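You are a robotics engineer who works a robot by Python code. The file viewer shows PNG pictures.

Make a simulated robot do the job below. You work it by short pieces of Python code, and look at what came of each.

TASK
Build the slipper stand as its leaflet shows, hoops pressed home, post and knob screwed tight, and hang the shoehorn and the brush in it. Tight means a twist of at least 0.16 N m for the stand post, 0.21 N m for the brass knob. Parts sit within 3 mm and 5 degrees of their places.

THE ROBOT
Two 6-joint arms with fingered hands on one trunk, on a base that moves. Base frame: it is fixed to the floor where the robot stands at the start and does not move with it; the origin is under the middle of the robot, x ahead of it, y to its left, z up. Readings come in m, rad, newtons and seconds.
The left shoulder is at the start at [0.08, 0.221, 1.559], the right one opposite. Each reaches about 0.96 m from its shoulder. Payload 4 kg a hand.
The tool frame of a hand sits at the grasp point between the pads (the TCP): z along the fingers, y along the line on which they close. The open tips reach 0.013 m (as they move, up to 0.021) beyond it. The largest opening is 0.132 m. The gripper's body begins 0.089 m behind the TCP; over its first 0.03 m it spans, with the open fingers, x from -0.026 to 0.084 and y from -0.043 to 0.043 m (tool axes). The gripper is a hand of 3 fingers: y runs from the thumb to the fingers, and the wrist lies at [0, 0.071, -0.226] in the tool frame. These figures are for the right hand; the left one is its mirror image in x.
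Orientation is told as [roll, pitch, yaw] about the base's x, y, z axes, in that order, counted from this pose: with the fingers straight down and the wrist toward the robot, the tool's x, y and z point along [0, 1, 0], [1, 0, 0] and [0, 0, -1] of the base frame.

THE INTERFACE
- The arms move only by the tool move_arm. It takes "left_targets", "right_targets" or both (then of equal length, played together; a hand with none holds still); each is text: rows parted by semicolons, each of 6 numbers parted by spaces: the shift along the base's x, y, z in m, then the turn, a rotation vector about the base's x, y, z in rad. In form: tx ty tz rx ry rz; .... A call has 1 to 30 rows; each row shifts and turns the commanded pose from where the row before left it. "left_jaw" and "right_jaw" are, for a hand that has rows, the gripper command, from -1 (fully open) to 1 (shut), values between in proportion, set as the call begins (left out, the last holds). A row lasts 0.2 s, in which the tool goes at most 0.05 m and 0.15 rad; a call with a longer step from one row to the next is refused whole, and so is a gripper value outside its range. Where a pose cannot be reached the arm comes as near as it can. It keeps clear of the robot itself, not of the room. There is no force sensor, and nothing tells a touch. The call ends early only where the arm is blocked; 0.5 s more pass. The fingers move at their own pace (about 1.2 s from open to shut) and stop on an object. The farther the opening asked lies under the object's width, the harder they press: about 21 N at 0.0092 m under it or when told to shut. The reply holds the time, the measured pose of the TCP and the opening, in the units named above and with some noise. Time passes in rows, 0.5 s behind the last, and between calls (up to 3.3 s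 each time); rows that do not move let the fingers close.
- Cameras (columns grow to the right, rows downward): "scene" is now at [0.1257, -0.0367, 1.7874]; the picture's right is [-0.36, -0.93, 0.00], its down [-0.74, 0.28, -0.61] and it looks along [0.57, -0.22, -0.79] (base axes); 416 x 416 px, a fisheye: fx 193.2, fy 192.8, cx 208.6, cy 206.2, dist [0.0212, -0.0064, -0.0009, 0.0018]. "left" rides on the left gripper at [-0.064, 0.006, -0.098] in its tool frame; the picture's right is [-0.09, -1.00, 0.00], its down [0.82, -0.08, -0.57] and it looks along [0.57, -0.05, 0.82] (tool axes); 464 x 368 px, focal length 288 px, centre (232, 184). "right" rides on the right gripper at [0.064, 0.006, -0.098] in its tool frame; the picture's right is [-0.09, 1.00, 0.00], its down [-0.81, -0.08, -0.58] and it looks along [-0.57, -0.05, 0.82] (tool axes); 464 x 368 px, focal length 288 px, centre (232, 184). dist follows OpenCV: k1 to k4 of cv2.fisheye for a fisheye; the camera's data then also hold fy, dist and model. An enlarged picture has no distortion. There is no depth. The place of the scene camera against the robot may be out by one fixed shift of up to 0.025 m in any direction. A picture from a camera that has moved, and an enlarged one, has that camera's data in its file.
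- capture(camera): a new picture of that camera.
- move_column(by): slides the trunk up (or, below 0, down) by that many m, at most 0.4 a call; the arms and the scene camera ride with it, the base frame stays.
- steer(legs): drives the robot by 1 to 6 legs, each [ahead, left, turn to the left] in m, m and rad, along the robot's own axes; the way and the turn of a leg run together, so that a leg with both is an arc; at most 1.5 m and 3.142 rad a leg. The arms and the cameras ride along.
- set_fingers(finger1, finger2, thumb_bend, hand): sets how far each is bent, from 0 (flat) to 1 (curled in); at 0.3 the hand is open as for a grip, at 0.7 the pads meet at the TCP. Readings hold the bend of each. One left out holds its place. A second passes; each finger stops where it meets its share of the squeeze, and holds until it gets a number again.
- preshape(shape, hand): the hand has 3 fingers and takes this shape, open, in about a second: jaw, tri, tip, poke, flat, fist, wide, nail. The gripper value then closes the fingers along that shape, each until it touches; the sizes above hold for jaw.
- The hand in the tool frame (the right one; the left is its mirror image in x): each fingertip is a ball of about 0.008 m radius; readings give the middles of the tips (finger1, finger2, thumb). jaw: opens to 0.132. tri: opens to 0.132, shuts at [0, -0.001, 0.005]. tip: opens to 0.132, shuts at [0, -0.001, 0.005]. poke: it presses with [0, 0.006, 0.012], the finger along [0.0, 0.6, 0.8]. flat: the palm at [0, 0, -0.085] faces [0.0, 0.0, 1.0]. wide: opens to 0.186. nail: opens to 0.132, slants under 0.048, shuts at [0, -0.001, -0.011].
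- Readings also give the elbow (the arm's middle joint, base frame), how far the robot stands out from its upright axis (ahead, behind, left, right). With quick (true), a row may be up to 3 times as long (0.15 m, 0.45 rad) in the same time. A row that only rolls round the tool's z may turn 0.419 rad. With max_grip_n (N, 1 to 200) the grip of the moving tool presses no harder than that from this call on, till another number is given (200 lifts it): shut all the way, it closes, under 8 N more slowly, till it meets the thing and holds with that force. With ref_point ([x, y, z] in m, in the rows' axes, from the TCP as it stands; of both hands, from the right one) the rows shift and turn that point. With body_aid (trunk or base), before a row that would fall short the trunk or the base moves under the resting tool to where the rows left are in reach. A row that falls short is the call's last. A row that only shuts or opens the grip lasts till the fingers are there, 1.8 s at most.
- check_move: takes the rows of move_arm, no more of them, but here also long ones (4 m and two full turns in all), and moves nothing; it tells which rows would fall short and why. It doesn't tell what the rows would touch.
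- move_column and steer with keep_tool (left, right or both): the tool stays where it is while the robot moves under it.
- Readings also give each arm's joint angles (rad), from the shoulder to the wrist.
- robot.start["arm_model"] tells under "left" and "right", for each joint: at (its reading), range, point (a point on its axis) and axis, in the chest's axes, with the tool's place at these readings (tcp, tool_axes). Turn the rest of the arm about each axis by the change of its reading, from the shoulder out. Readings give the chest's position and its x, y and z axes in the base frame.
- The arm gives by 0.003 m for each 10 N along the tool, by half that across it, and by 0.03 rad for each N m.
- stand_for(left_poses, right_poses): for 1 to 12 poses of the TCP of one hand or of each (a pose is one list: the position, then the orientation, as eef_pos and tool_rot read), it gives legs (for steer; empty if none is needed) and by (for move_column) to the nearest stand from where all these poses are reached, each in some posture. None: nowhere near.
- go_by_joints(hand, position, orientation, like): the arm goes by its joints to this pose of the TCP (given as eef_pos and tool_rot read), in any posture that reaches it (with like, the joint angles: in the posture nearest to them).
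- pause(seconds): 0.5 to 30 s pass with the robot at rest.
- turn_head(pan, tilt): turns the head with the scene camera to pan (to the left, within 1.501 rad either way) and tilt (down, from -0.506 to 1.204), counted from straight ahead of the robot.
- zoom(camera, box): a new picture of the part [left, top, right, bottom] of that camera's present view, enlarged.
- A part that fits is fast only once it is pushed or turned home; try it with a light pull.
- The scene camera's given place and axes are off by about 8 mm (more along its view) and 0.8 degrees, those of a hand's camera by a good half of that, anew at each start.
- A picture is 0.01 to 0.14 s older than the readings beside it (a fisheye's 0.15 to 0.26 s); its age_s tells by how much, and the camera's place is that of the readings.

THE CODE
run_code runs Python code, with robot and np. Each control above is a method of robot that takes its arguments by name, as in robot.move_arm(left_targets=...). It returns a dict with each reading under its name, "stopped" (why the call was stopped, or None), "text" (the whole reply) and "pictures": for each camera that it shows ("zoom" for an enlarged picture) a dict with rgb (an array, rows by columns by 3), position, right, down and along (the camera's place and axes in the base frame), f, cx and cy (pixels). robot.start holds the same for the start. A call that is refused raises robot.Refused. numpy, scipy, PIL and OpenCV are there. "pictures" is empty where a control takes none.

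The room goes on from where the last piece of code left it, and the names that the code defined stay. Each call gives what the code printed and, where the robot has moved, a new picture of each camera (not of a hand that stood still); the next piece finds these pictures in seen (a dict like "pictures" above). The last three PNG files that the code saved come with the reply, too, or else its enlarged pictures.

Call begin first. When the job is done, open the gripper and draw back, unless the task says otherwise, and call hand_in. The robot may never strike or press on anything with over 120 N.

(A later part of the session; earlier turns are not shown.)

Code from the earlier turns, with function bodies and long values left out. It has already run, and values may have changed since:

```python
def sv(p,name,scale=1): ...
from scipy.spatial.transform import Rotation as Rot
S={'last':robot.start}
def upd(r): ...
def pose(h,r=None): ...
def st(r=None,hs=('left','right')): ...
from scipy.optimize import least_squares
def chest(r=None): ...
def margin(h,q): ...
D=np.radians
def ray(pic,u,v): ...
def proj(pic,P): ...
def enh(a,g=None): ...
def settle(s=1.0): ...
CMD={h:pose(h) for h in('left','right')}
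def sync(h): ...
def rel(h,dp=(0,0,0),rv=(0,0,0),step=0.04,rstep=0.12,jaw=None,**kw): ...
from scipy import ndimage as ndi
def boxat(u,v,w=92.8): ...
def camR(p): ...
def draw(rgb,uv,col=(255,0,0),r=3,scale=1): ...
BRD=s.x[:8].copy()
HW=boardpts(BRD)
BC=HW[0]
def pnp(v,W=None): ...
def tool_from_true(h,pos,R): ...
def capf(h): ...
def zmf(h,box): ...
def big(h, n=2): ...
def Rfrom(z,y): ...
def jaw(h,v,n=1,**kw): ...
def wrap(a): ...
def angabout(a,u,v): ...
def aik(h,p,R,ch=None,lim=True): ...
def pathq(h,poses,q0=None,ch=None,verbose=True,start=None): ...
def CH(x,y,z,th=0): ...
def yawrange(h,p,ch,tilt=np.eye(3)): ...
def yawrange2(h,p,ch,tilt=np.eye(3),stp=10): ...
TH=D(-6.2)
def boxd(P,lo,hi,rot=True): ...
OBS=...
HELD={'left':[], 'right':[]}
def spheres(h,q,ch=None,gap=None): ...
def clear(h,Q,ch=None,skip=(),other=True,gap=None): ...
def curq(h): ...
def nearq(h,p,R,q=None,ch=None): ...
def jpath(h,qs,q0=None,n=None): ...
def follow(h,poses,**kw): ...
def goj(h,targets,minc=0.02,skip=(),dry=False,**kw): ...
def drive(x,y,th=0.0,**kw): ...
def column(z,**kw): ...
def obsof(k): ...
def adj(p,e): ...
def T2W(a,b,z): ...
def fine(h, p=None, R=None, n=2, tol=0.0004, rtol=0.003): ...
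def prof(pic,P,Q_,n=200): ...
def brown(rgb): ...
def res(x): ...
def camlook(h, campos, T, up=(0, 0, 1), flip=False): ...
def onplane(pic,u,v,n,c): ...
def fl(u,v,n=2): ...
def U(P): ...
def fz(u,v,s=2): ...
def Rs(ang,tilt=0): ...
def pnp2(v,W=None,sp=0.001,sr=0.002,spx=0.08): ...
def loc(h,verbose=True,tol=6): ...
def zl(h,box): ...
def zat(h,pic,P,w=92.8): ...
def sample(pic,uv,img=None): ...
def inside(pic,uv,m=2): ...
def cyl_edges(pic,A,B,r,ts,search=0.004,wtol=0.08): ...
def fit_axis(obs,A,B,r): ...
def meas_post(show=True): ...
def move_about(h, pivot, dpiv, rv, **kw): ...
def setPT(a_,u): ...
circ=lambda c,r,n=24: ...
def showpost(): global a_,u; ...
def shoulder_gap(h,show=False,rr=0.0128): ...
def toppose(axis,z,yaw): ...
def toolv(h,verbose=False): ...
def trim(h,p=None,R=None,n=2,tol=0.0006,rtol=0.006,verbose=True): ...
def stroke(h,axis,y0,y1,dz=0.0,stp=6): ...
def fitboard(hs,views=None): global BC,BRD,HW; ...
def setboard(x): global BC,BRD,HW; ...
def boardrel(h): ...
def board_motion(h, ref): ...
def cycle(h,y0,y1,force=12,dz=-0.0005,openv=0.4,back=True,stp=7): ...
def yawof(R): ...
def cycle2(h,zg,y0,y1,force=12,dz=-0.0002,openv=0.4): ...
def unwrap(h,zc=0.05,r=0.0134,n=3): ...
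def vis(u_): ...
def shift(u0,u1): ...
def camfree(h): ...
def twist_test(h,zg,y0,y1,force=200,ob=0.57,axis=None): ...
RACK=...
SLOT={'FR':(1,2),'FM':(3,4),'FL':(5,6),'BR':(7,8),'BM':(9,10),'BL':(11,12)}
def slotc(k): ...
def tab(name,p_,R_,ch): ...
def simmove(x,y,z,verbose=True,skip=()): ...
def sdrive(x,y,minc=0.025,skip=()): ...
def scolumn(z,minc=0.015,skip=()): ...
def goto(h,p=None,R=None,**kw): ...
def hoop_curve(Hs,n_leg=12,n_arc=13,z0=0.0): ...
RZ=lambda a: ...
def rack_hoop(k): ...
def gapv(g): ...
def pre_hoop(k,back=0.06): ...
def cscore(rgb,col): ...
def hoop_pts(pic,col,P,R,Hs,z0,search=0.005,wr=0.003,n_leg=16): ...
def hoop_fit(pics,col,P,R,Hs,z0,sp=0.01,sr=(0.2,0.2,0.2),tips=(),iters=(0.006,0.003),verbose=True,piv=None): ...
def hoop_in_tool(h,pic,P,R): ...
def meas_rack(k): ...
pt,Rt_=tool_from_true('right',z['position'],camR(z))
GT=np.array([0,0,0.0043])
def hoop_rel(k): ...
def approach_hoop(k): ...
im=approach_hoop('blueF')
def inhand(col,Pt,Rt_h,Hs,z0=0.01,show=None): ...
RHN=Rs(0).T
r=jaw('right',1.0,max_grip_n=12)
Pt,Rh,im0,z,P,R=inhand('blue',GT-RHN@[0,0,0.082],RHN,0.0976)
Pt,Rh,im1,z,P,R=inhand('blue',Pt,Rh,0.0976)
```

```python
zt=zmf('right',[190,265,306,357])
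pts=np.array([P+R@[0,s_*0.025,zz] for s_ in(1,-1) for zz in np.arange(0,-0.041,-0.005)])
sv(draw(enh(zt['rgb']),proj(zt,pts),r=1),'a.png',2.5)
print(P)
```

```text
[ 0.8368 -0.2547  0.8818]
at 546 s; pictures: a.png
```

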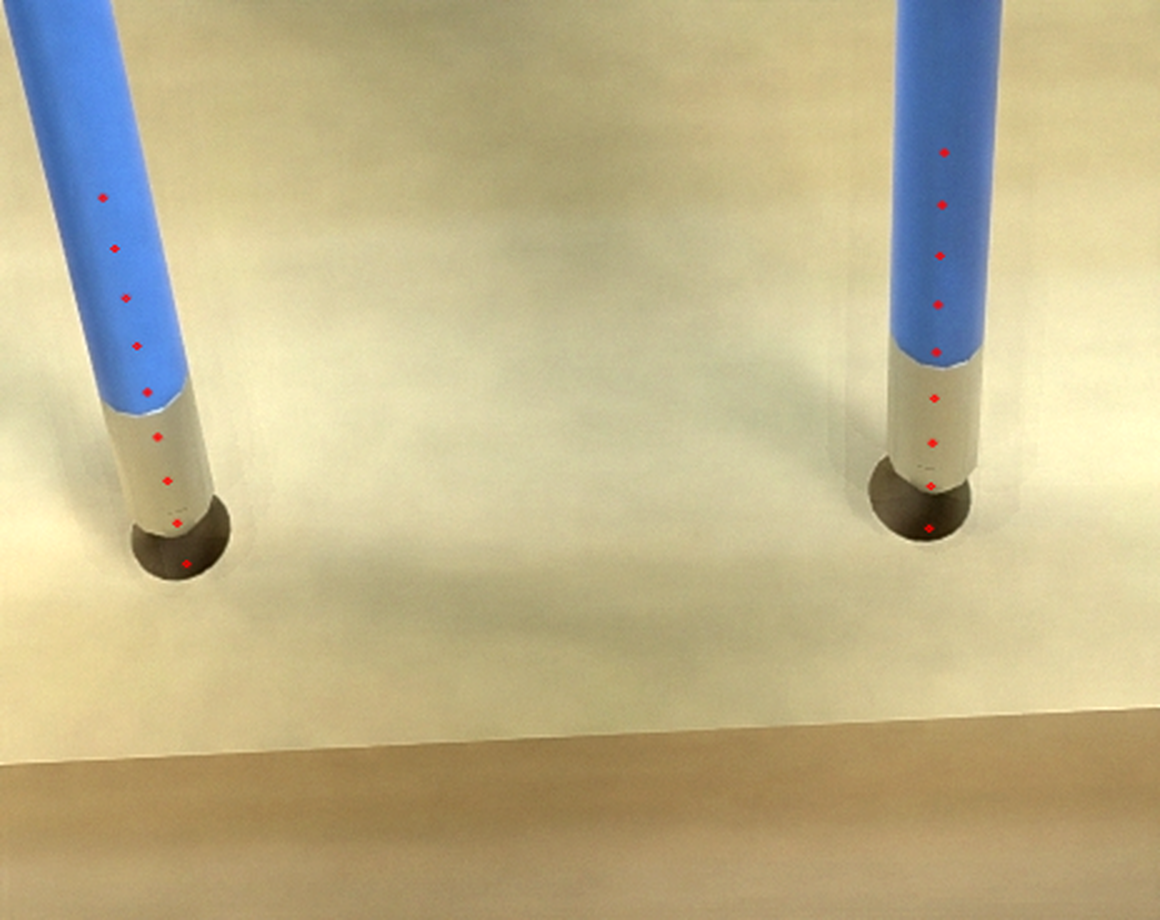

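```python
HS=0.1306
Pt=Pt+Rh@[0,0,-0.033]
HELD['right']=[(tuple(Pt+Rh@c),0.004) for c in hoop_curve(HS,5,5)]
ok=scolumn(1.47,skip=('rack','tray')) and sdrive(-0.04,0.07,skip=('rack',))
Pt,Rh,im1,z,P,R=inhand('blue',Pt,Rh,HS,0.02); st(); sv(im1,'a.png')
```

```text
sim {'r:table': 0.065, 'r:wall': 0.106, 'l:wall': 0.138, 'l:post': 0.159}
sim {'r:tray': 0.059, 'r:post': 0.066, 'r:board': 0.068, 'r:table': 0.099}
 hoop n 44 med res 0.08 mm bad 0 wire 5.40 sd [ 0.2  0.1  0.1  0.9  3.4 13.7]
 grasp pt in tool [-0.6  1.6  2.1] rot vs nominal deg [ 0.44 -0.44  0.18]
left [0.6919, 0.3039, 1.4281] [-0.825, 0.857, 2.336] gap 0.1317 q [0.051, 0.593, 0.0, 2.126, 0.293, -1.014, 2.513]
right [0.7212, -0.0463, 1.0152] [1.574, -0.001, -1.678] gap 0.051 q [-0.145, 0.223, 0.0, 1.171, 1.929, -0.48, -0.4]
t 550.5 stopped None base [-0.0373, 0.0619, -0.005] chest [-0.0362, 0.0625, 1.4695]
at 550 s; pictures: scene, right, left, a.png
```

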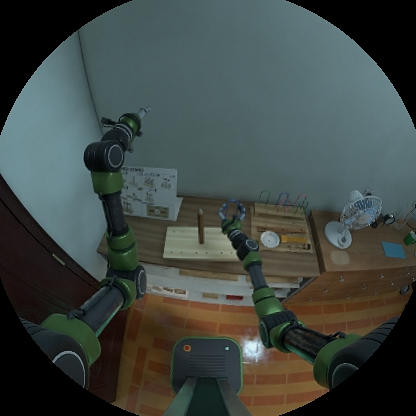

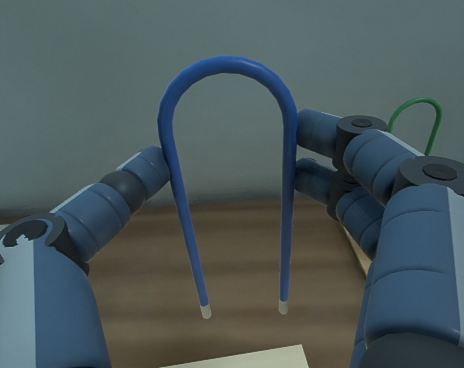

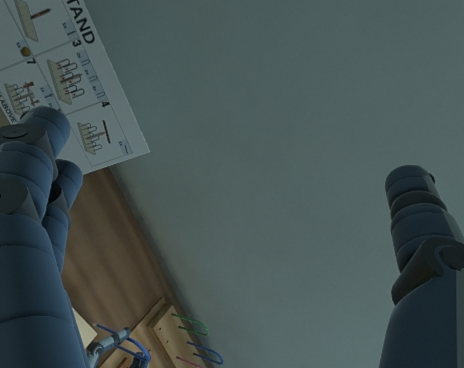

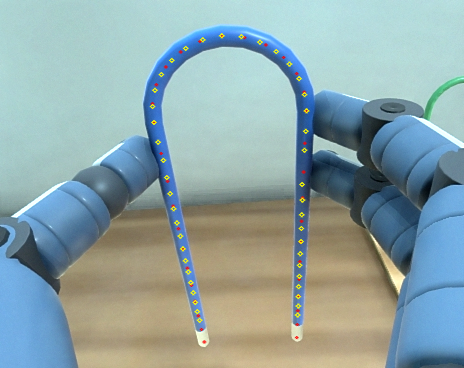

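```python
def hoop_tool_pose(k,dz):
    Rw=RZ(BRD[3]); Rt_=Rw@Rh.T; return slotc(k)+[0,0,dz]-Rt_@Pt,Rt_
ok=goj('right',[hoop_tool_pose('BR',0.025)],minc=0.012)
def left_view(cp,T,dry=False,minc=0.02):
    pl,Rl=camlook('left',cp,T); qs=[x for x in aik('left',pl,Rl) if x[5]<0 and x[6]>0]
    if not qs: print('no ik',aik('left',pl,Rl)); return False
    return goj('left',[qs[0]],dry=dry,minc=minc)
left_view([0.655,0.40,1.06],slotc('BR')+[0,0.06,0.04]); settle(1.0)
pL=loc('left'); pR=loc('right'); sv(np.hstack([draw(enh(pL['rgb']),proj(pL,HW))[::-1,::-1],draw(enh(pR['rgb']),proj(pR,HW))]),'a.png',1.5)
```

```text
right 3 rows {'board': 0.021, 'post': 0.05, 'table': 0.052, 'tray': 0.109} [-0.14  0.22  1.04  2.   -0.63 -0.52]
no ik [array([ 0.2091,  0.5154,  0.    ,  1.2799, -2.5874,  1.1184, -0.0904])]
left holes 0 corr [0. 0. 0. 0. 0. 0.] rms 0.00
right holes 3 corr [-0.2  1.3  0.2  0.2  0.1  1.7] rms 0.02
at 553 s; pictures: scene, right, a.png
```

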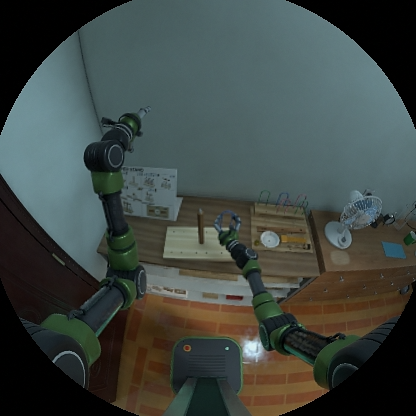

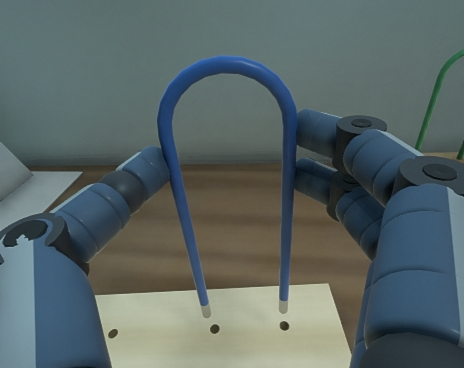

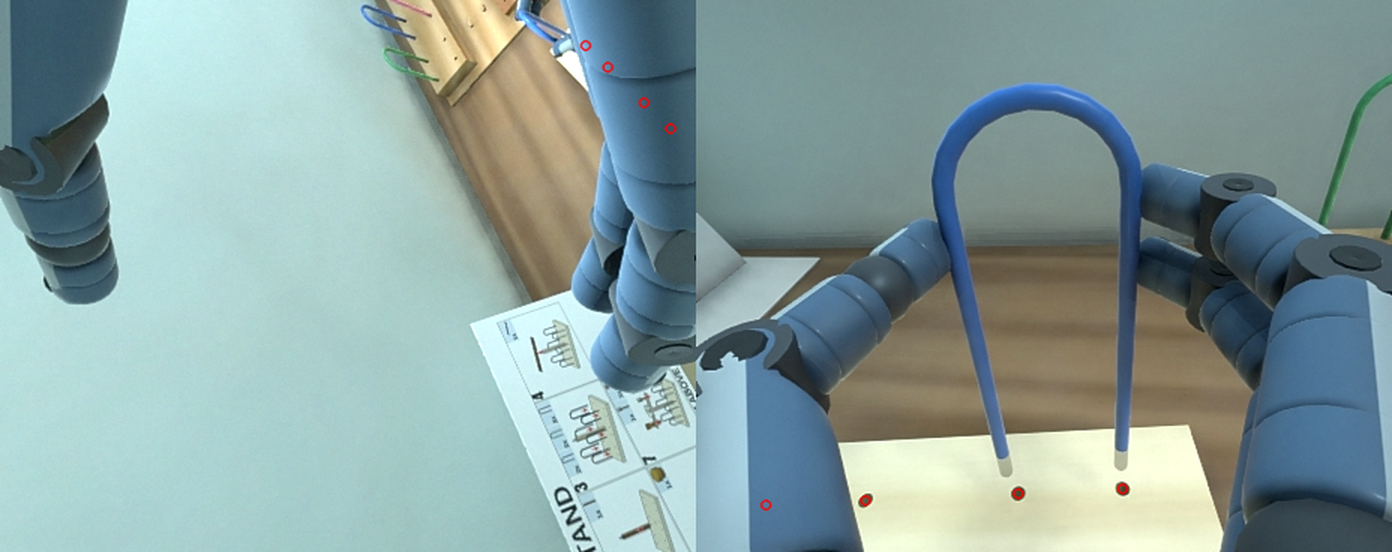

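```python
def view_q(h,cp,T,sign=1,rolls=(0,10,-10,20,-20,30,-30,45,-45,60,-60),mm=0.15):
    al=np.array(T,float)-cp; al/=np.linalg.norm(al)
    for ro in rolls:
        up=Rot.from_rotvec(al*D(ro)).apply([0,0,1.]); pl,Rl=camlook(h,cp,T,up=up)
        qs=[x for x in aik(h,pl,Rl) if x[5]<-0.3 and x[6]*sign>0 and margin(h,x)>mm]
        if qs: return qs[0]
    print('no view'); return None
def left_view(cp,T,dry=False,minc=0.02):
    q=view_q('left',np.array(cp),T)
    return q is not None and goj('left',[q],dry=dry,minc=minc)
left_view([0.665,0.40,1.06],slotc('BR')+[-0.03,0.06,0.04]); settle(1.0)
pL=loc('left'); pR=loc('right'); sv(draw(enh(pL['rgb']),proj(pL,HW))[::-1,::-1],'a.png',1.5)
```

```text
left 15 rows {'leaf': 0.016, 'board': 0.144, 'table': 0.171, 'post': 0.177} [ 0.24  0.49  1.28  0.76 -1.11  2.75]
NOT MOVED
left holes 0 corr [0. 0. 0. 0. 0. 0.] rms 0.00
right holes 3 corr [-0.2  1.3  0.2  0.2  0.1  1.6] rms 0.01
at 554 s; pictures: scene, a.png
```

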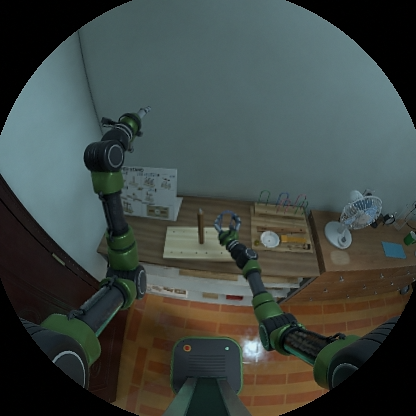

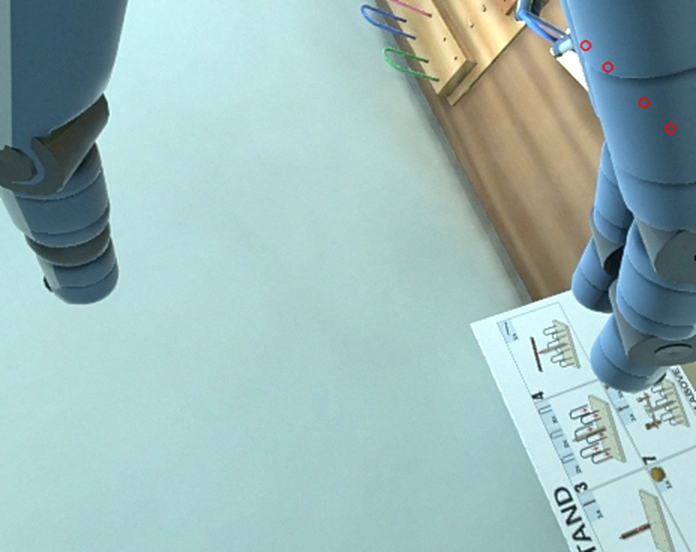

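```python
def left_view(cp,T,dry=False,minc=0.02):
    q=view_q('left',np.array(cp),T)
    if q is None: return False
    qa=q.copy(); qa[3]=min(2.3,qa[3]+0.65); qa[1]-=0.25; S['qa']=qa
    return goj('left',[qa,q],dry=dry,minc=minc)
left_view([0.66,0.39,1.06],slotc('BR')+[-0.03,0.06,0.04]); settle(1.0)
pL=loc('left'); pR=loc('right'); sv(draw(enh(pL['rgb']),proj(pL,HW))[::-1,::-1],'a.png',1.5)
```

```text
left 16 rows {'leaf': 0.047, 'board': 0.141, 'post': 0.153, 'table': 0.17} [ 0.22  0.47  1.32  0.72 -1.09  2.79]
left holes 11 corr [-0.  -0.3  0.3  0.5  0.5  0.3] rms 0.05
right holes 3 corr [-0.3  1.3  0.2  0.3  0.1  1.7] rms 0.01
at 558 s; pictures: scene, left, a.png
```

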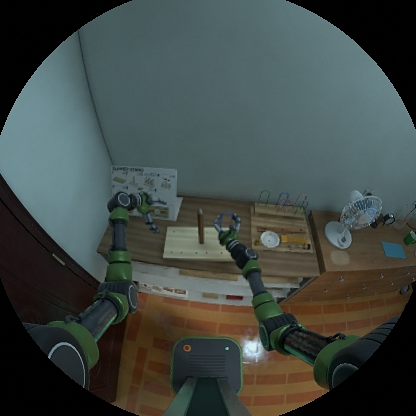

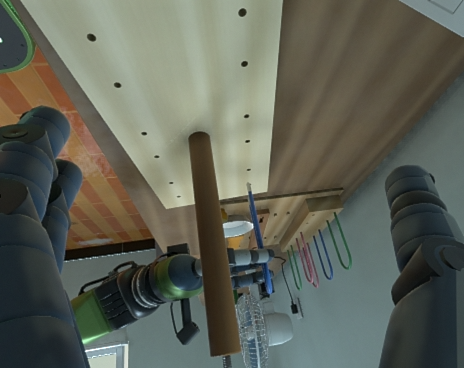

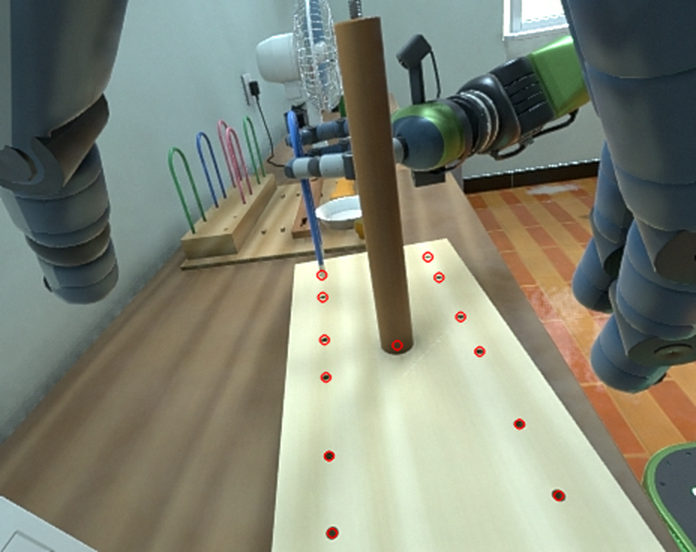

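```python
ZP=0.015
def paint_edge(pic,col,P,R,s_,rng=0.006):
    c0=np.array([0,s_*0.025,ZP]); d=R.T@(pic['position']-P)-c0; d[2]=0; d/=np.linalg.norm(d); c=c0+d*0.0028
    zs=np.linspace(-rng,rng,241); uv=proj(pic,P+(c+zs[:,None]*np.array([0,0,1.]))@R.T)
    if not inside(pic,uv): return None
    img=cscore(pic['rgb'],col); v=sum(sample(pic,uv+[k,0],img)[:,0] for k in(-2,-1,0,1,2))/5
    g=ndi.gaussian_filter1d(v,4,order=1); k=g.argmax()
    if k<10 or k>230 or v[k+10:].mean()-v[:k-9].mean()<0.08: return None
    return (c,pic,uv[k])
def meas_hoop(col,k,left=True,tag='a.png'):
    global Pt,Rh
    pR=loc('right',verbose=False); pt,Rt_=tool_from_true('right',pR['position'],camR(pR)); P,R=pt+Rt_@Pt,Rt_@Rh
    z1=zl('right',[40,35,420,336]); z2=zat('right',pR,P+R@[0,0,0.012],140)
    zlo=max(0.02,BC[2]-P[2]+0.004)
    P,R,data=hoop_fit([z1,z2],col,P,R,HS,zlo,iters=(0.006,0.003),verbose=False)
    tips=[t for t in(paint_edge(z2,col,P,R,s_) for s_ in(1,-1)) if t is not None] if P[2]+ZP>BC[2]+0.003 else []
    P,R,data=hoop_fit([z1,z2],col,P,R,HS,zlo,iters=(0.003,),tips=tips)
    Pt,Rh=Rt_.T@(P-pt),Rt_.T@R
    T=np.array([P+R@[0,s_*0.025,0] for s_ in(-1,1)]); E=(T-HW[list(SLOT[k])])*1000
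    rv=Rot.from_matrix(RZ(BRD[3])@R.T).as_rotvec()
    print(' tips-holes mm',np.round(E,2).tolist(),'rot needed deg',np.round(np.degrees(rv),2),'tips used',len(tips),'in tool',np.round((Pt+Rh@[0,0,0.115])*1000,1))
    pts=np.array([P+R@[0,s_*0.025,zz] for s_ in(1,-1) for zz in(0,0.015,0.03,0.045)]); hc=np.vstack([circ(HW[j],0.0036,12) for j in SLOT[k]])
    ims=[draw(draw(enh(z2['rgb']),proj(z2,pts),r=1.5),proj(z2,hc),(0,255,0),0.5)]
    if left:
        pL=loc('left',verbose=False); z3=zat('left',pL,slotc(k)+[0,0,0.015],77)
        ims.append(draw(draw(enh(z3['rgb']),proj(z3,pts),r=1.5),proj(z3,hc),(0,255,0),0.5)[::-1,::-1])
    sv(np.hstack(ims),tag,1.4)
    return P,R,rv
P,R,rv=meas_hoop('blue','BR')
```

```text
hoop n 57 med res 0.07 mm bad 1 wire 5.47 sd [0.2 0.1 0.1 0.6 2.  4.7]
 tips-holes mm [[-4.73, 2.96, 24.63], [-5.32, 2.95, 24.6]] rot needed deg [ 0.04 -0.2  -0.68] tips used 2 in tool [-0.6  0.9  0.8]
at 558 s; pictures: a.png
```

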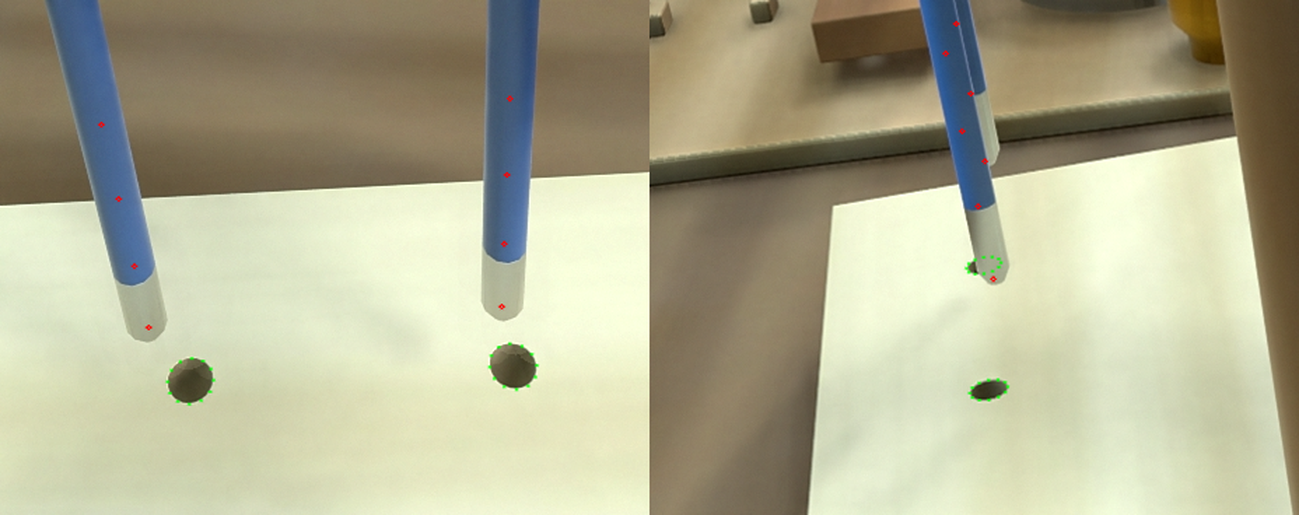

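```python
def servo_hoop(col,k,dz=0.003,tol=0.0006,n=7,left=False,P=None,R=None,rv=None):
    for i in range(n):
        if P is None or i>0: P,R,rv=meas_hoop(col,k,left=left)
        d=slotc(k)+[0,0,dz]-P
        emax=np.linalg.norm(d[:2])+abs(rv[2])*0.025
        if emax<tol+0.00005*i and abs(d[2])<0.0013 and np.linalg.norm(rv[:2])<0.02: return True,P,R
        if i==n-1: break
        move_about('right',P,d,rv if np.linalg.norm(rv)>0.008 else np.zeros(3),step=0.008); settle(0.7)
    return False,P,R
ok,P,R=servo_hoop('blue','BR',left=True,P=P,R=R,rv=rv); print(ok)
```

```text
hoop n 56 med res 0.06 mm bad 0 wire 5.47 sd [0.2 0.  0.1 0.6 1.8 3.8]
 tips-holes mm [[2.7, -1.87, 1.18], [2.49, -1.87, 1.18]] rot needed deg [ 0.   -0.12 -0.24] tips used 2 in tool [-0.6  0.8  0.8]
 hoop n 56 med res 0.05 mm bad 1 wire 5.40 sd [0.2 0.  0.1 0.6 1.8 3.7]
 tips-holes mm [[-0.77, 0.68, 3.12], [-0.99, 0.67, 3.07]] rot needed deg [ 0.05 -0.12 -0.26] tips used 2 in tool [-0.6  0.8  0.8]
 hoop n 56 med res 0.08 mm bad 0 wire 5.40 sd [0.2 0.  0.1 0.6 1.9 3.6]
 tips-holes mm [[-0.06, -0.43, 3.68], [-0.23, -0.44, 3.62]] rot needed deg [ 0.07 -0.22 -0.19] tips used 2 in tool [-0.6  0.8  0.8]
True
at 563 s; pictures: scene, right, a.png
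```

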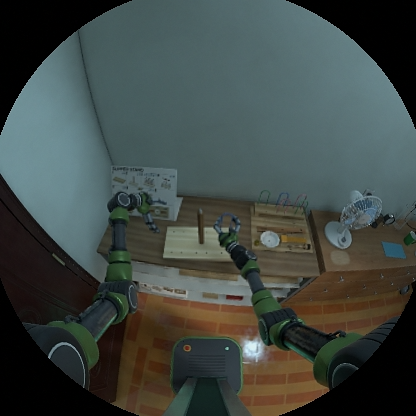

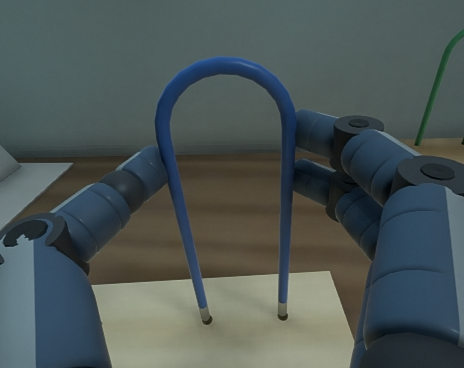

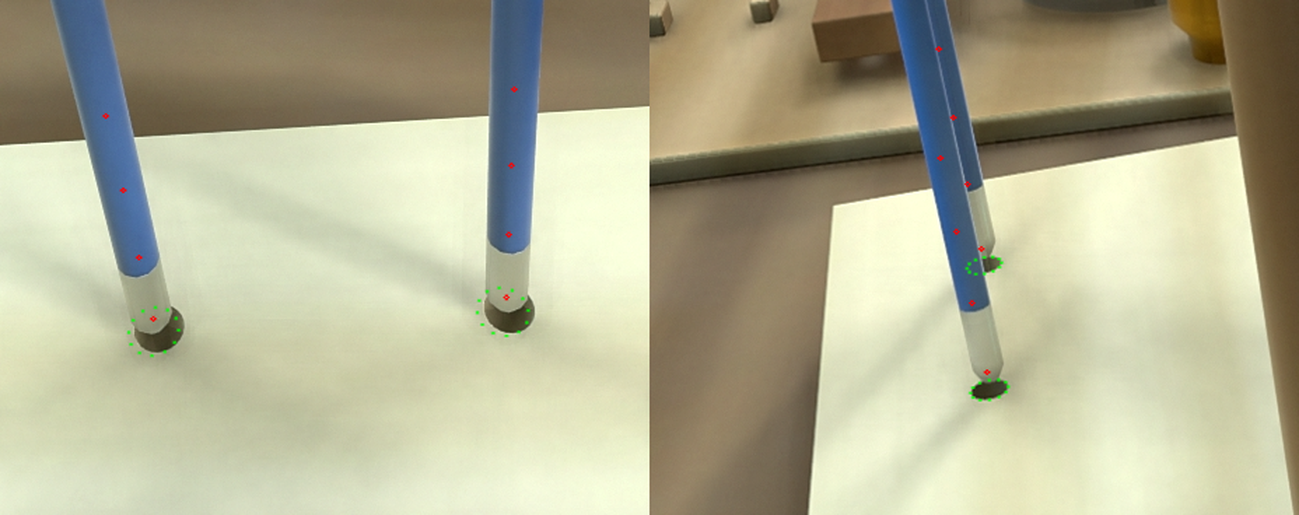

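```python
def col_by(d):
    r=upd(robot.move_column(by=float(d)))
    if r['stopped']: print('STOPPED',r['stopped'])
    settle(0.5); sync('left'); sync('right'); return r
def depth_left(col,k,leg=1,show=True):
    pL=loc('left',verbose=False); z3=zat('left',pL,slotc(k)+[0,0,0.010],77); j=SLOT[k][1 if leg==1 else 0]
    d=z3['position']-HW[j]; d[2]=0; d/=np.linalg.norm(d); zs=np.linspace(-0.001,0.022,461)
    uv=proj(z3,HW[j]+d*0.0028+zs[:,None]*np.array([0,0,1.])); img=cscore(z3['rgb'],col); v=sum(sample(z3,uv+[kk,0],img)[:,0] for kk in(-2,-1,0,1,2))/5
    g=ndi.gaussian_filter1d(v,5,order=1); h=zs[g.argmax()]*1000
    hc=np.vstack([circ(HW[j],0.0036,12) for j in SLOT[k]])
    return h,draw(enh(z3['rgb']),proj(z3,hc),(0,255,0),0.5)[::-1,::-1]
h0,_=depth_left('blue','BR'); col_by(-0.008); h1,im=depth_left('blue','BR'); print('paint edge above board',h0,h1)
zr=zmf('right',[175,250,315,361]); sv(np.hstack([enh(zr['rgb']),im]),'a.png',1.4)
Pt,Rh,im1,z,P,R=inhand('blue',Pt,Rh,HS,0.025)
```

```text
paint edge above board 18.700000000000003 10.100000000000001
 hoop n 44 med res 0.06 mm bad 0 wire 5.33 sd [ 0.2  0.1  0.1  0.9  3.4 12.5]
 grasp pt in tool [-0.7  0.8  0.8] rot vs nominal deg [ 0.31 -0.17  0.96]
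at 564 s; pictures: scene, right, left, a.png
```

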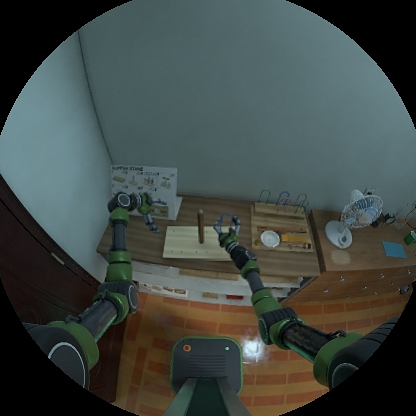

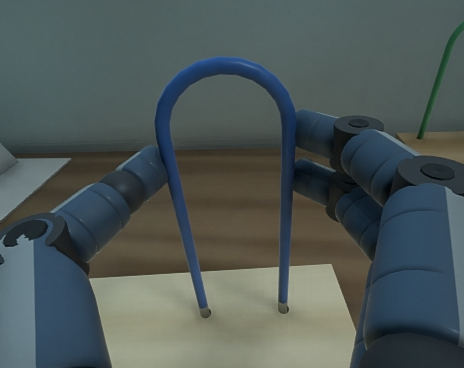

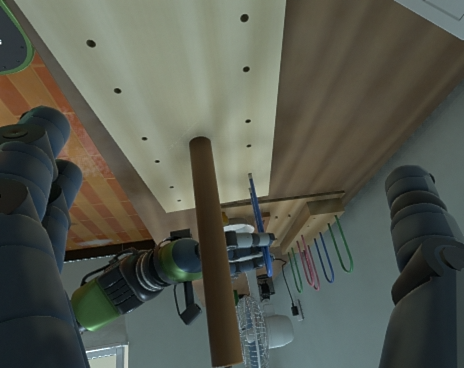

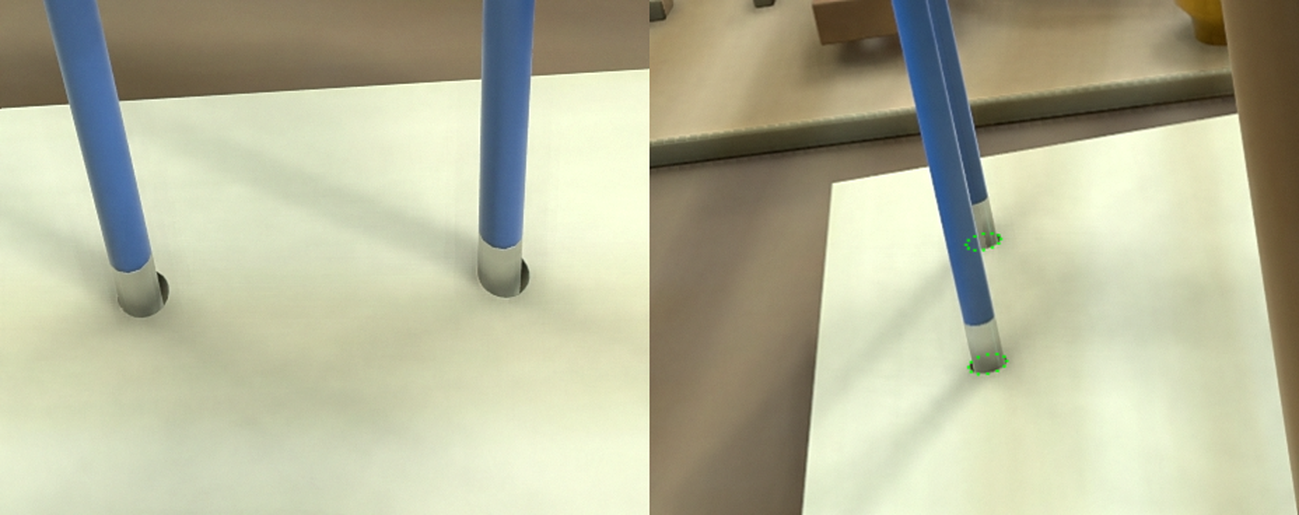

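```python
for i in range(4):
    col_by(-0.003); h1,im=depth_left('blue','BR'); print('paint edge',round(h1,2),'tcp z',pose('right')[0][2],'chest',chest()[0][2])
    Pt,Rh,im1,z,P,R=inhand('blue',Pt,Rh,HS,0.025)
zr=zmf('right',[175,250,315,361]); sv(np.hstack([enh(zr['rgb']),im]),'a.png',1.4)
```

```text
paint edge 7.2 tcp z 0.9388 chest 1.4615
 hoop n 44 med res 0.06 mm bad 0 wire 5.33 sd [ 0.2  0.1  0.1  0.9  3.3 12.5]
 grasp pt in tool [-0.7  0.8  0.8] rot vs nominal deg [ 0.34 -0.16  0.84]
paint edge 4.15 tcp z 0.9353 chest 1.4575
 hoop n 44 med res 0.04 mm bad 0 wire 5.33 sd [ 0.2  0.1  0.1  0.9  3.2 12.3]
 grasp pt in tool [-0.7  0.8  0.8] rot vs nominal deg [0.19 0.05 1.09]
paint edge 1.15 tcp z 0.9325 chest 1.4551
 hoop n 44 med res 0.05 mm bad 0 wire 5.33 sd [ 0.2  0.1  0.1  0.9  3.4 12.2]
 grasp pt in tool [-0.7  0.8  0.8] rot vs nominal deg [ 0.24 -0.22  1.14]
paint edge -0.05 tcp z 0.9292 chest 1.4514
 hoop n 44 med res 0.05 mm bad 0 wire 5.33 sd [ 0.2  0.1  0.1  0.9  3.3 12.1]
 grasp pt in tool [-0.7  0.8  0.6] rot vs nominal deg [ 0.34 -0.12  0.76]
at 570 s; pictures: scene, right, left, a.png
```

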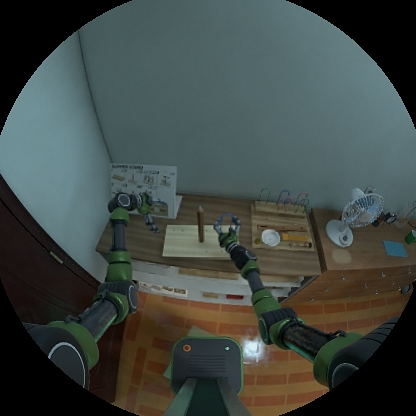

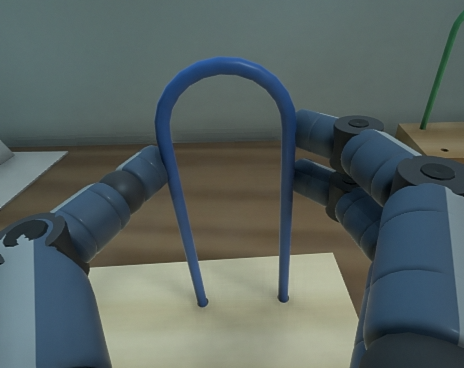

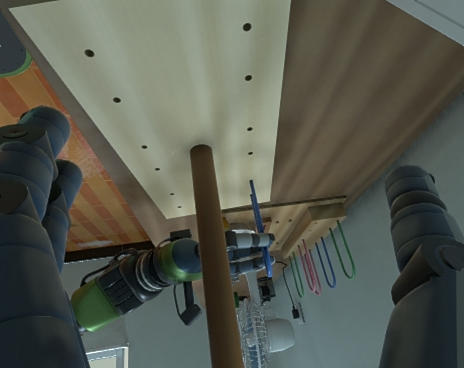

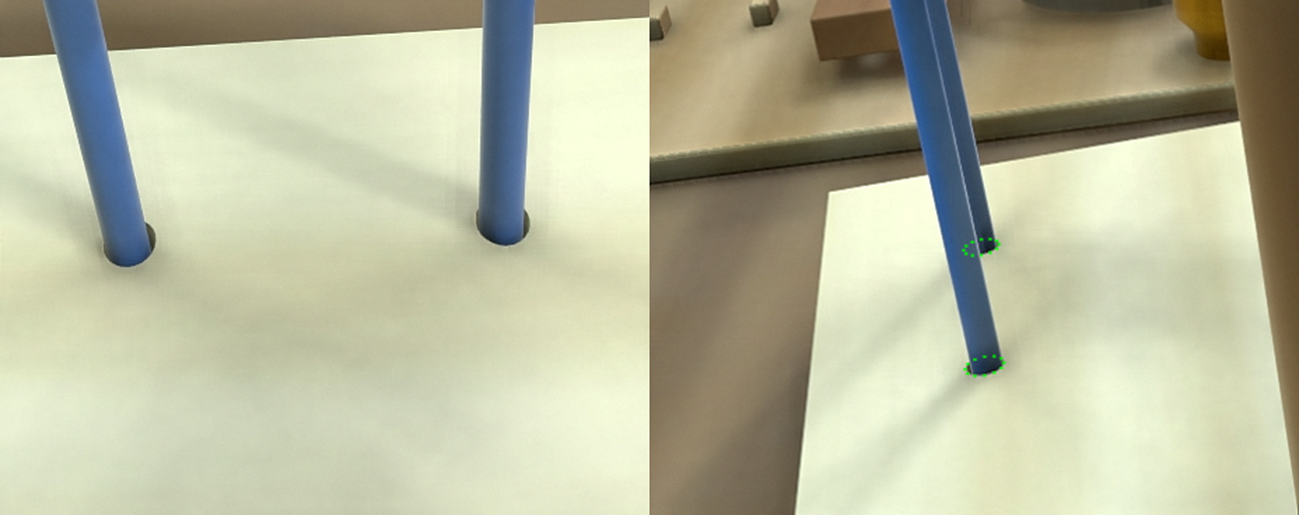

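```python
def arch_depth(col,k,h='left',guess=0.018,pic=None):
    pic=pic or loc(h,verbose=False); c=slotc(k)+[0,0,HS-guess]; z=zat(h,pic,c+[0,0,0.02],77)
    m=ndi.gaussian_filter(cscore(z['rgb'],col)[...,0],1.0); Rw=RZ(BRD[3])
    arc=lambda dep: slotc(k)+np.array([(0,0.025*np.cos(t),HS-dep+0.025*np.sin(t)) for t in np.linspace(0,np.pi,181)])@Rw.T
    uv=proj(z,arc(guess)); up=proj(z,c+[0,0,0.03])-proj(z,c+[0,0,0.02]); up/=np.linalg.norm(up)
    k0=np.argmax(uv@up); inn=np.median(sample(z,uv[max(0,k0-30):k0+30]-up*25,m[...,None])); 
    thr={'blue':0.3,'green':0.22,'pink':0.11}[col]
    lab,n=ndi.label(m>thr); yy,xx=np.nonzero(lab>0); pts=np.c_[xx+0.5,yy+0.5]; side=np.array([-up[1],up[0]])
    sel=(np.abs((pts-uv[k0])@side)<22)&(np.abs((pts-uv[k0])@up)<70); pts=pts[sel]
    if len(pts)<20: return None,z
    top=np.percentile(pts@up,99.7)
    def f(dep):
        A=arc(dep); u_=proj(z,A); j=np.argmax(u_@up); rad=0.0029*z['f']/((A[j]-z['position'])@z['along']); return (u_@up)[j]+rad-top
    from scipy.optimize import brentq
    return brentq(f,-0.02,0.06)*1000,z
print(arch_depth('blue','BR')[0])
for i in range(4):
    col_by(-0.002); d,z=arch_depth('blue','BR'); print('depth',round(d,2),'tcp z',pose('right')[0][2],'chest',chest()[0][2],S['last']['right_fingertips'])
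    Pt,Rh,im1,z1,P,R=inhand('blue',Pt,Rh,HS,0.03)
sv(enh(z['rgb'])[::-1,::-1],'a.png')
```

```text
17.087292467794168
depth 17.44 tcp z 0.9298 chest 1.4493 [[0.0124, 0.032, 0.0056], [-0.0127, 0.0336, 0.0041], [0.0003, -0.0344, 0.0041]]
 hoop n 44 med res 0.06 mm bad 0 wire 5.33 sd [ 0.2  0.1  0.1  0.9  3.4 12.1]
 grasp pt in tool [-0.2  0.9  0.7] rot vs nominal deg [0.31 0.35 0.58]
depth 16.65 tcp z 0.9294 chest 1.4453 [[0.0124, 0.032, 0.0056], [-0.0127, 0.0317, 0.0034], [-0.0002, -0.0332, 0.0038]]
 hoop n 44 med res 0.04 mm bad 0 wire 5.33 sd [ 0.2  0.1  0.1  0.9  3.2 12. ]
 grasp pt in tool [ 0.7  1.2 -0.2] rot vs nominal deg [0.38 0.02 0.66]
depth 17.19 tcp z 0.9263 chest 1.4469 [[0.0124, 0.032, 0.0056], [-0.0127, 0.0317, 0.0034], [-0.0002, -0.0323, 0.0039]]
 hoop n 43 med res 0.05 mm bad 0 wire 5.40 sd [ 0.2  0.1  0.1  0.9  3.3 12.5]
 grasp pt in tool [ 1.8  1.7 -1.3] rot vs nominal deg [ 0.31 -0.04  0.8 ]
depth 17.3 tcp z 0.9257 chest 1.4424 [[0.012, 0.0302, 0.005], [-0.0127, 0.0317, 0.0034], [0.0001, -0.0311, 0.0032]]
 hoop n 41 med res 0.04 mm bad 0 wire 5.40 sd [ 0.2  0.1  0.1  0.8  3.2 12. ]
 grasp pt in tool [ 3.2  1.8 -2.3] rot vs nominal deg [0.36 0.05 0.29]
at 575 s; pictures: scene, right, left, a.png
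```

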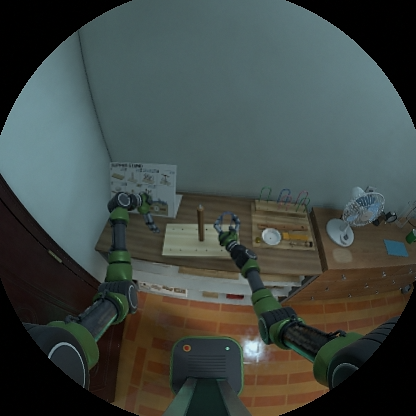

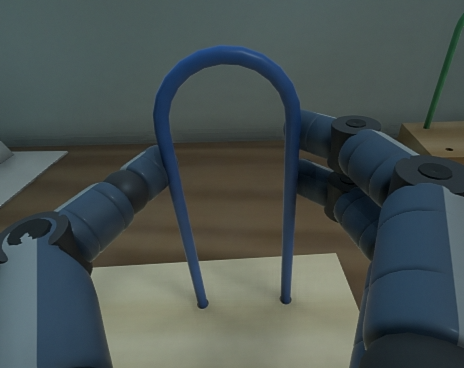

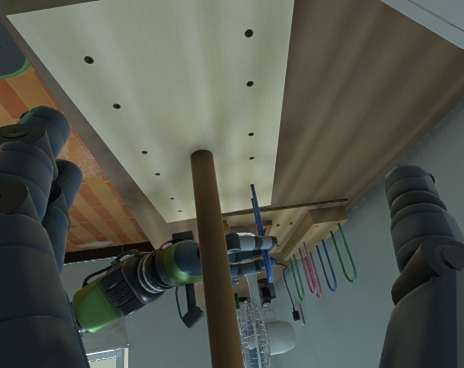

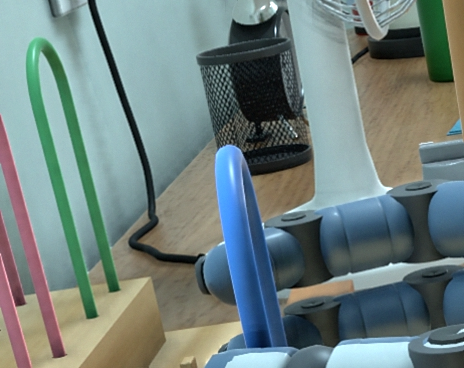

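```python
jaw('right',gapv(0.072)); col_by(0.008); d0,z=arch_depth('blue','BR'); print('released depth',d0)
Pt,Rh,im1,z1,P,R=inhand('blue',Pt+[-0.004,0,0.003],Rh,HS,0.03)
g=Pt+Rh@[0,0,0.115]; rel('right',CMD['right'][1]@np.array([0,g[1],g[2]-0.0045])); settle(0.5)
Pt,Rh,im1,z1,P,R=inhand('blue',Pt-[0,g[1],g[2]-0.0045],Rh,HS,0.03)
r=jaw('right',1.0,max_grip_n=4); print(r['right_finger_gap'])
for i in range(2):
    col_by(0.003); d,z=arch_depth('blue','BR'); print('depth',round(d,2),'tcp z',pose('right')[0][2])
    Pt,Rh,im1,z1,P,R=inhand('blue',Pt,Rh,HS,0.03)
zr=zmf('right',[175,250,315,361]); sv(np.hstack([enh(zr['rgb']),enh(z['rgb'])[::-1,::-1]]),'a.png',1.2)
```

```text
released depth 16.662959196500008
 hoop n 45 med res 0.04 mm bad 0 wire 5.40 sd [ 0.2  0.1  0.1  0.8  3.  11.5]
 grasp pt in tool [-0.9  1.7  0.6] rot vs nominal deg [ 0.33 -0.37  0.85]
 hoop n 45 med res 0.05 mm bad 0 wire 5.40 sd [ 0.2  0.1  0.1  0.8  3.2 11.7]
 grasp pt in tool [-0.4  0.6  5.5] rot vs nominal deg [ 0.35 -0.35  0.58]
0.0529
depth 17.42 tcp z 0.932
 hoop n 43 med res 0.04 mm bad 1 wire 5.33 sd [ 0.2  0.1  0.1  0.9  3.5 12. ]
 grasp pt in tool [-2.7  0.4  6.1] rot vs nominal deg [ 0.32 -0.23  1.19]
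depth 12.12 tcp z 0.9346
 hoop n 44 med res 0.05 mm bad 0 wire 5.33 sd [ 0.2  0.1  0.1  0.8  3.5 11.9]
 grasp pt in tool [-2.1  0.6  6.3] rot vs nominal deg [0.54 0.19 0.84]
at 582 s; pictures: scene, right, left, a.png
```

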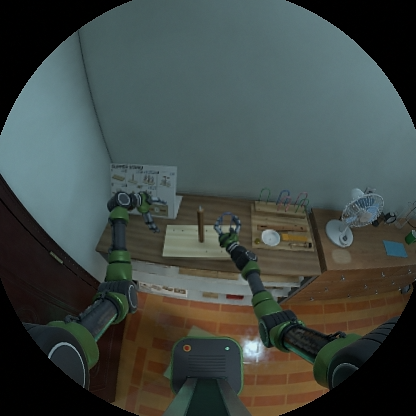

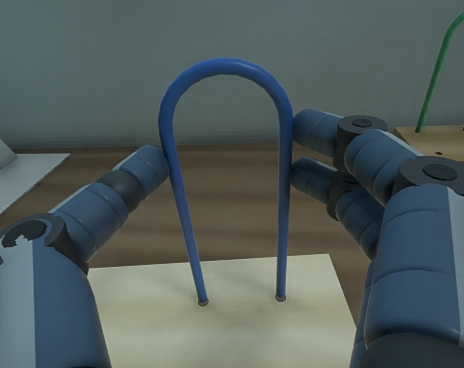

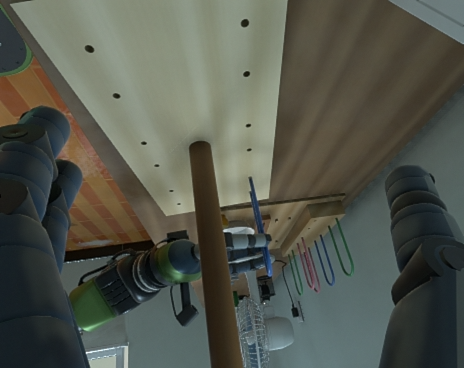

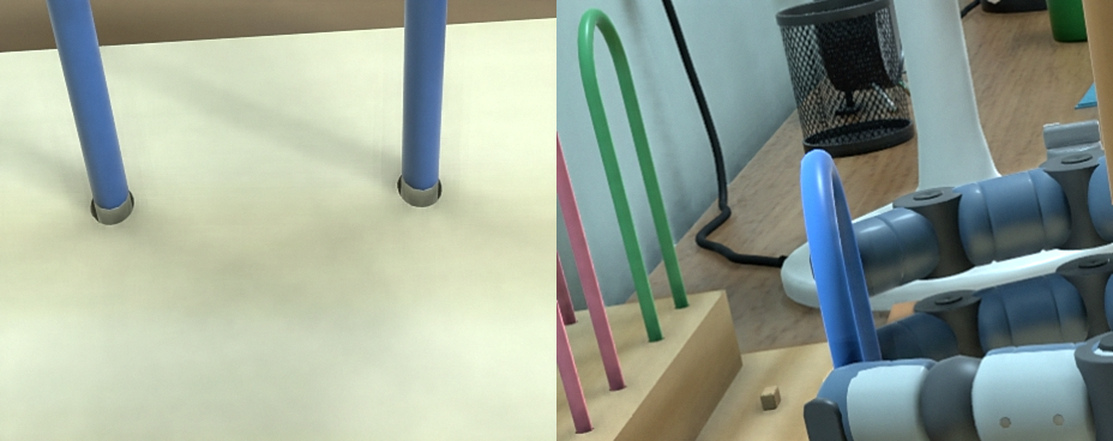

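```python
col_by(-0.0045); jaw('right',gapv(0.068))
Pt,Rh,im1,z1,P,R=inhand('blue',Pt,Rh,HS,0.03)
r=jaw('right',1.0,max_grip_n=200); print(r['right_finger_gap'])
for i in range(5):
    col_by(-0.002); d,z=arch_depth('blue','BR'); print('depth',round(d,2),'tcp z',pose('right')[0][2],'chest',chest()[0][2])
    Pt,Rh,im1,z1,P,R=inhand('blue',Pt,Rh,HS,0.03)
    if (Pt+Rh@[0,0,0.115])[2]<-0.002: break
zr=zmf('right',[175,250,315,361]); sv(np.hstack([enh(zr['rgb']),enh(z['rgb'])[::-1,::-1]]),'a.png',1.2)
```

```text
hoop n 45 med res 0.05 mm bad 0 wire 5.40 sd [ 0.2  0.1  0.1  0.8  3.1 11. ]
 grasp pt in tool [-2.4  0.3  4.7] rot vs nominal deg [ 0.34 -0.71  0.67]
0.0509
depth 16.99 tcp z 0.9301 chest 1.4505
 hoop n 44 med res 0.04 mm bad 2 wire 5.33 sd [ 0.2  0.1  0.1  0.8  3.2 11. ]
 grasp pt in tool [-2.2  1.3  4.1] rot vs nominal deg [ 0.43 -0.42  1.66]
depth 16.44 tcp z 0.9304 chest 1.4505
 hoop n 44 med res 0.05 mm bad 2 wire 5.29 sd [ 0.2  0.1  0.1  0.8  3.4 11.9]
 grasp pt in tool [-1.8  1.2  4.5] rot vs nominal deg [0.33 0.31 1.75]
depth 16.96 tcp z 0.9303 chest 1.4471
 hoop n 44 med res 0.06 mm bad 2 wire 5.25 sd [ 0.2  0.1  0.1  0.8  3.4 11.9]
 grasp pt in tool [-1.6  1.3  4.1] rot vs nominal deg [0.36 0.3  1.7 ]
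depth 17.28 tcp z 0.9294 chest 1.4433
 hoop n 44 med res 0.05 mm bad 2 wire 5.33 sd [ 0.2  0.1  0.1  0.8  3.2 11.9]
 grasp pt in tool [-1.3  1.4  4.1] rot vs nominal deg [0.33 0.65 1.87]
depth 17.16 tcp z 0.9265 chest 1.4429
 hoop n 43 med res 0.05 mm bad 1 wire 5.33 sd [ 0.2  0.1  0.1  0.8  3.2 12.2]
 grasp pt in tool [2.1 1.3 0.5] rot vs nominal deg [0.37 0.15 1.4 ]
at 593 s; pictures: scene, right, left, a.png
```

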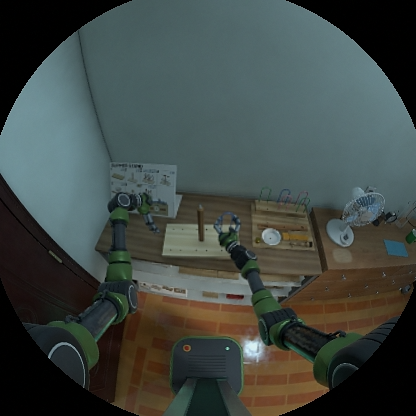

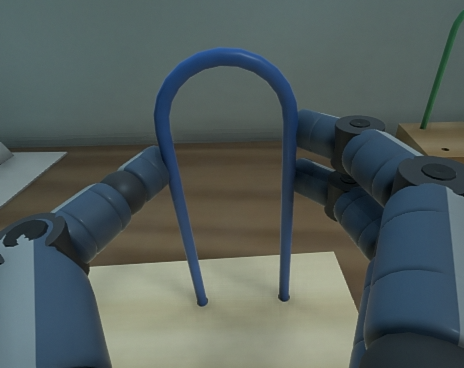

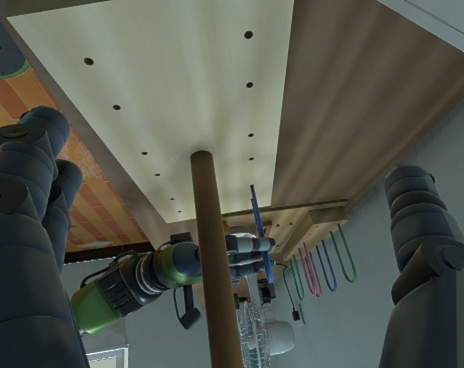

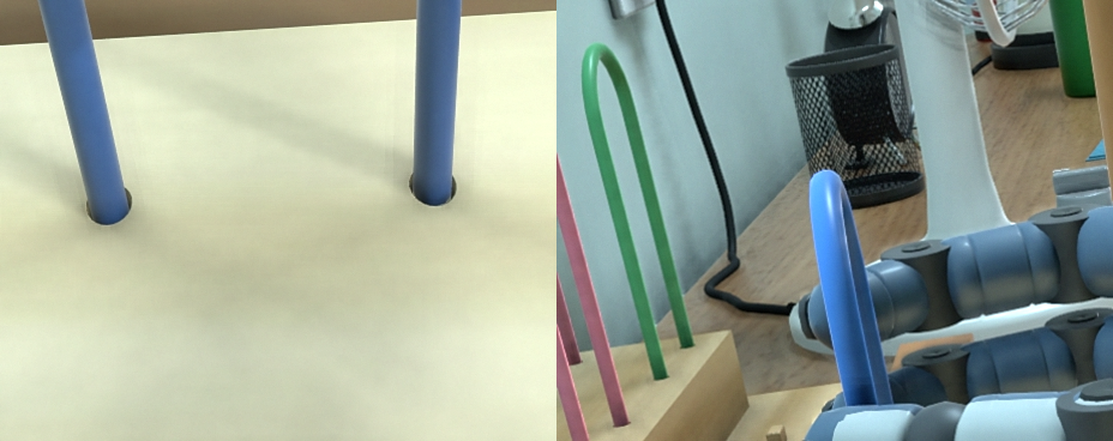

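```python
col_by(0.005); jaw('right',gapv(0.075)); HELD['right']=[]
rel('right',-CMD['right'][1][:,2]*0.05,step=0.02); settle(0.5)
print('depth',arch_depth('blue','BR')[0])
def add_hoop_obs(k):
    c=slotc(k); OBS['hoop'+k]=([c[0]-0.004,c[1]-0.029,0.83],[c[0]+0.004,c[1]+0.029,0.974],False)
add_hoop_obs('BR')
Tl=T2W(0.84,0.50,0.95)
for cp in ([0.56,0.42,1.10],[0.6,0.40,1.10],[0.58,0.42,1.15]):
    q=view_q('left',np.array(cp),Tl,rolls=(180,170,-170,150,-150,120,-120,90,-90,60,-60),sign=1); print(q)
    if q is not None: goj('left',[S['qa'],q],dry=True)
```

```text
depth 16.58012354355407
no view
None
no view
None
[ 0.4619  0.2294  0.      1.4516  1.4871 -1.2067  0.0262]
left 26 rows {'leaf': 0.058, 'board': 0.139, 'post': 0.148, 'lwall': 0.16} [ 0.46  0.23  1.45  1.49 -1.21  0.03]
at 597 s; pictures: scene, right, left, 1091_zoom.png
```

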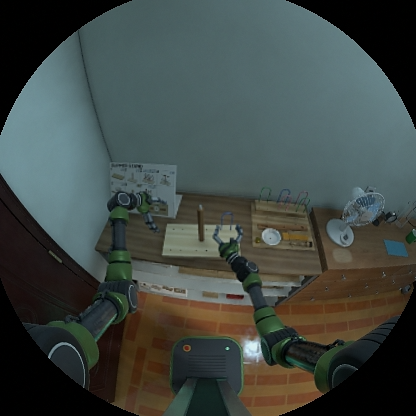

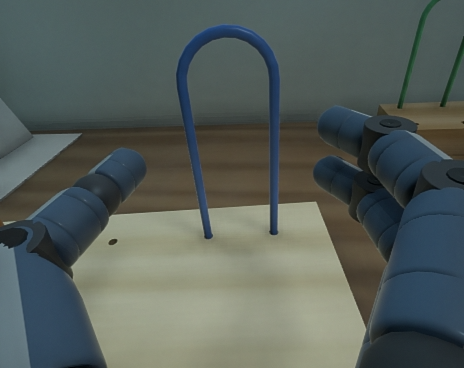

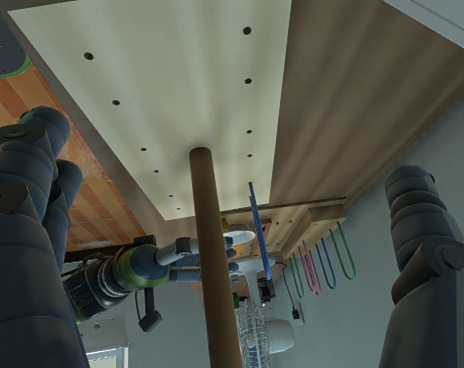

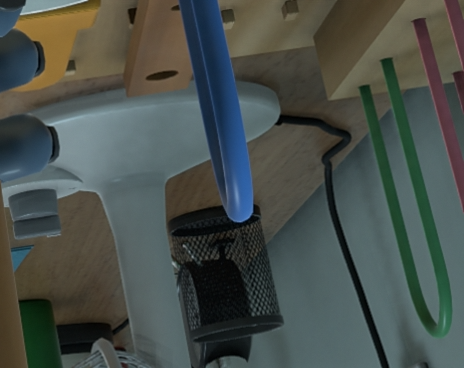

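```python
goj('left',[S['qa'],q]); settle(1.0); pLf=capf('left'); sv(enh(pLf['rgb']),'a.png',2)
```

```text
left 26 rows {'leaf': 0.058, 'board': 0.139, 'post': 0.148, 'lwall': 0.16} [ 0.46  0.23  1.45  1.49 -1.21  0.03]
at 603 s; pictures: scene, left, a.png
```

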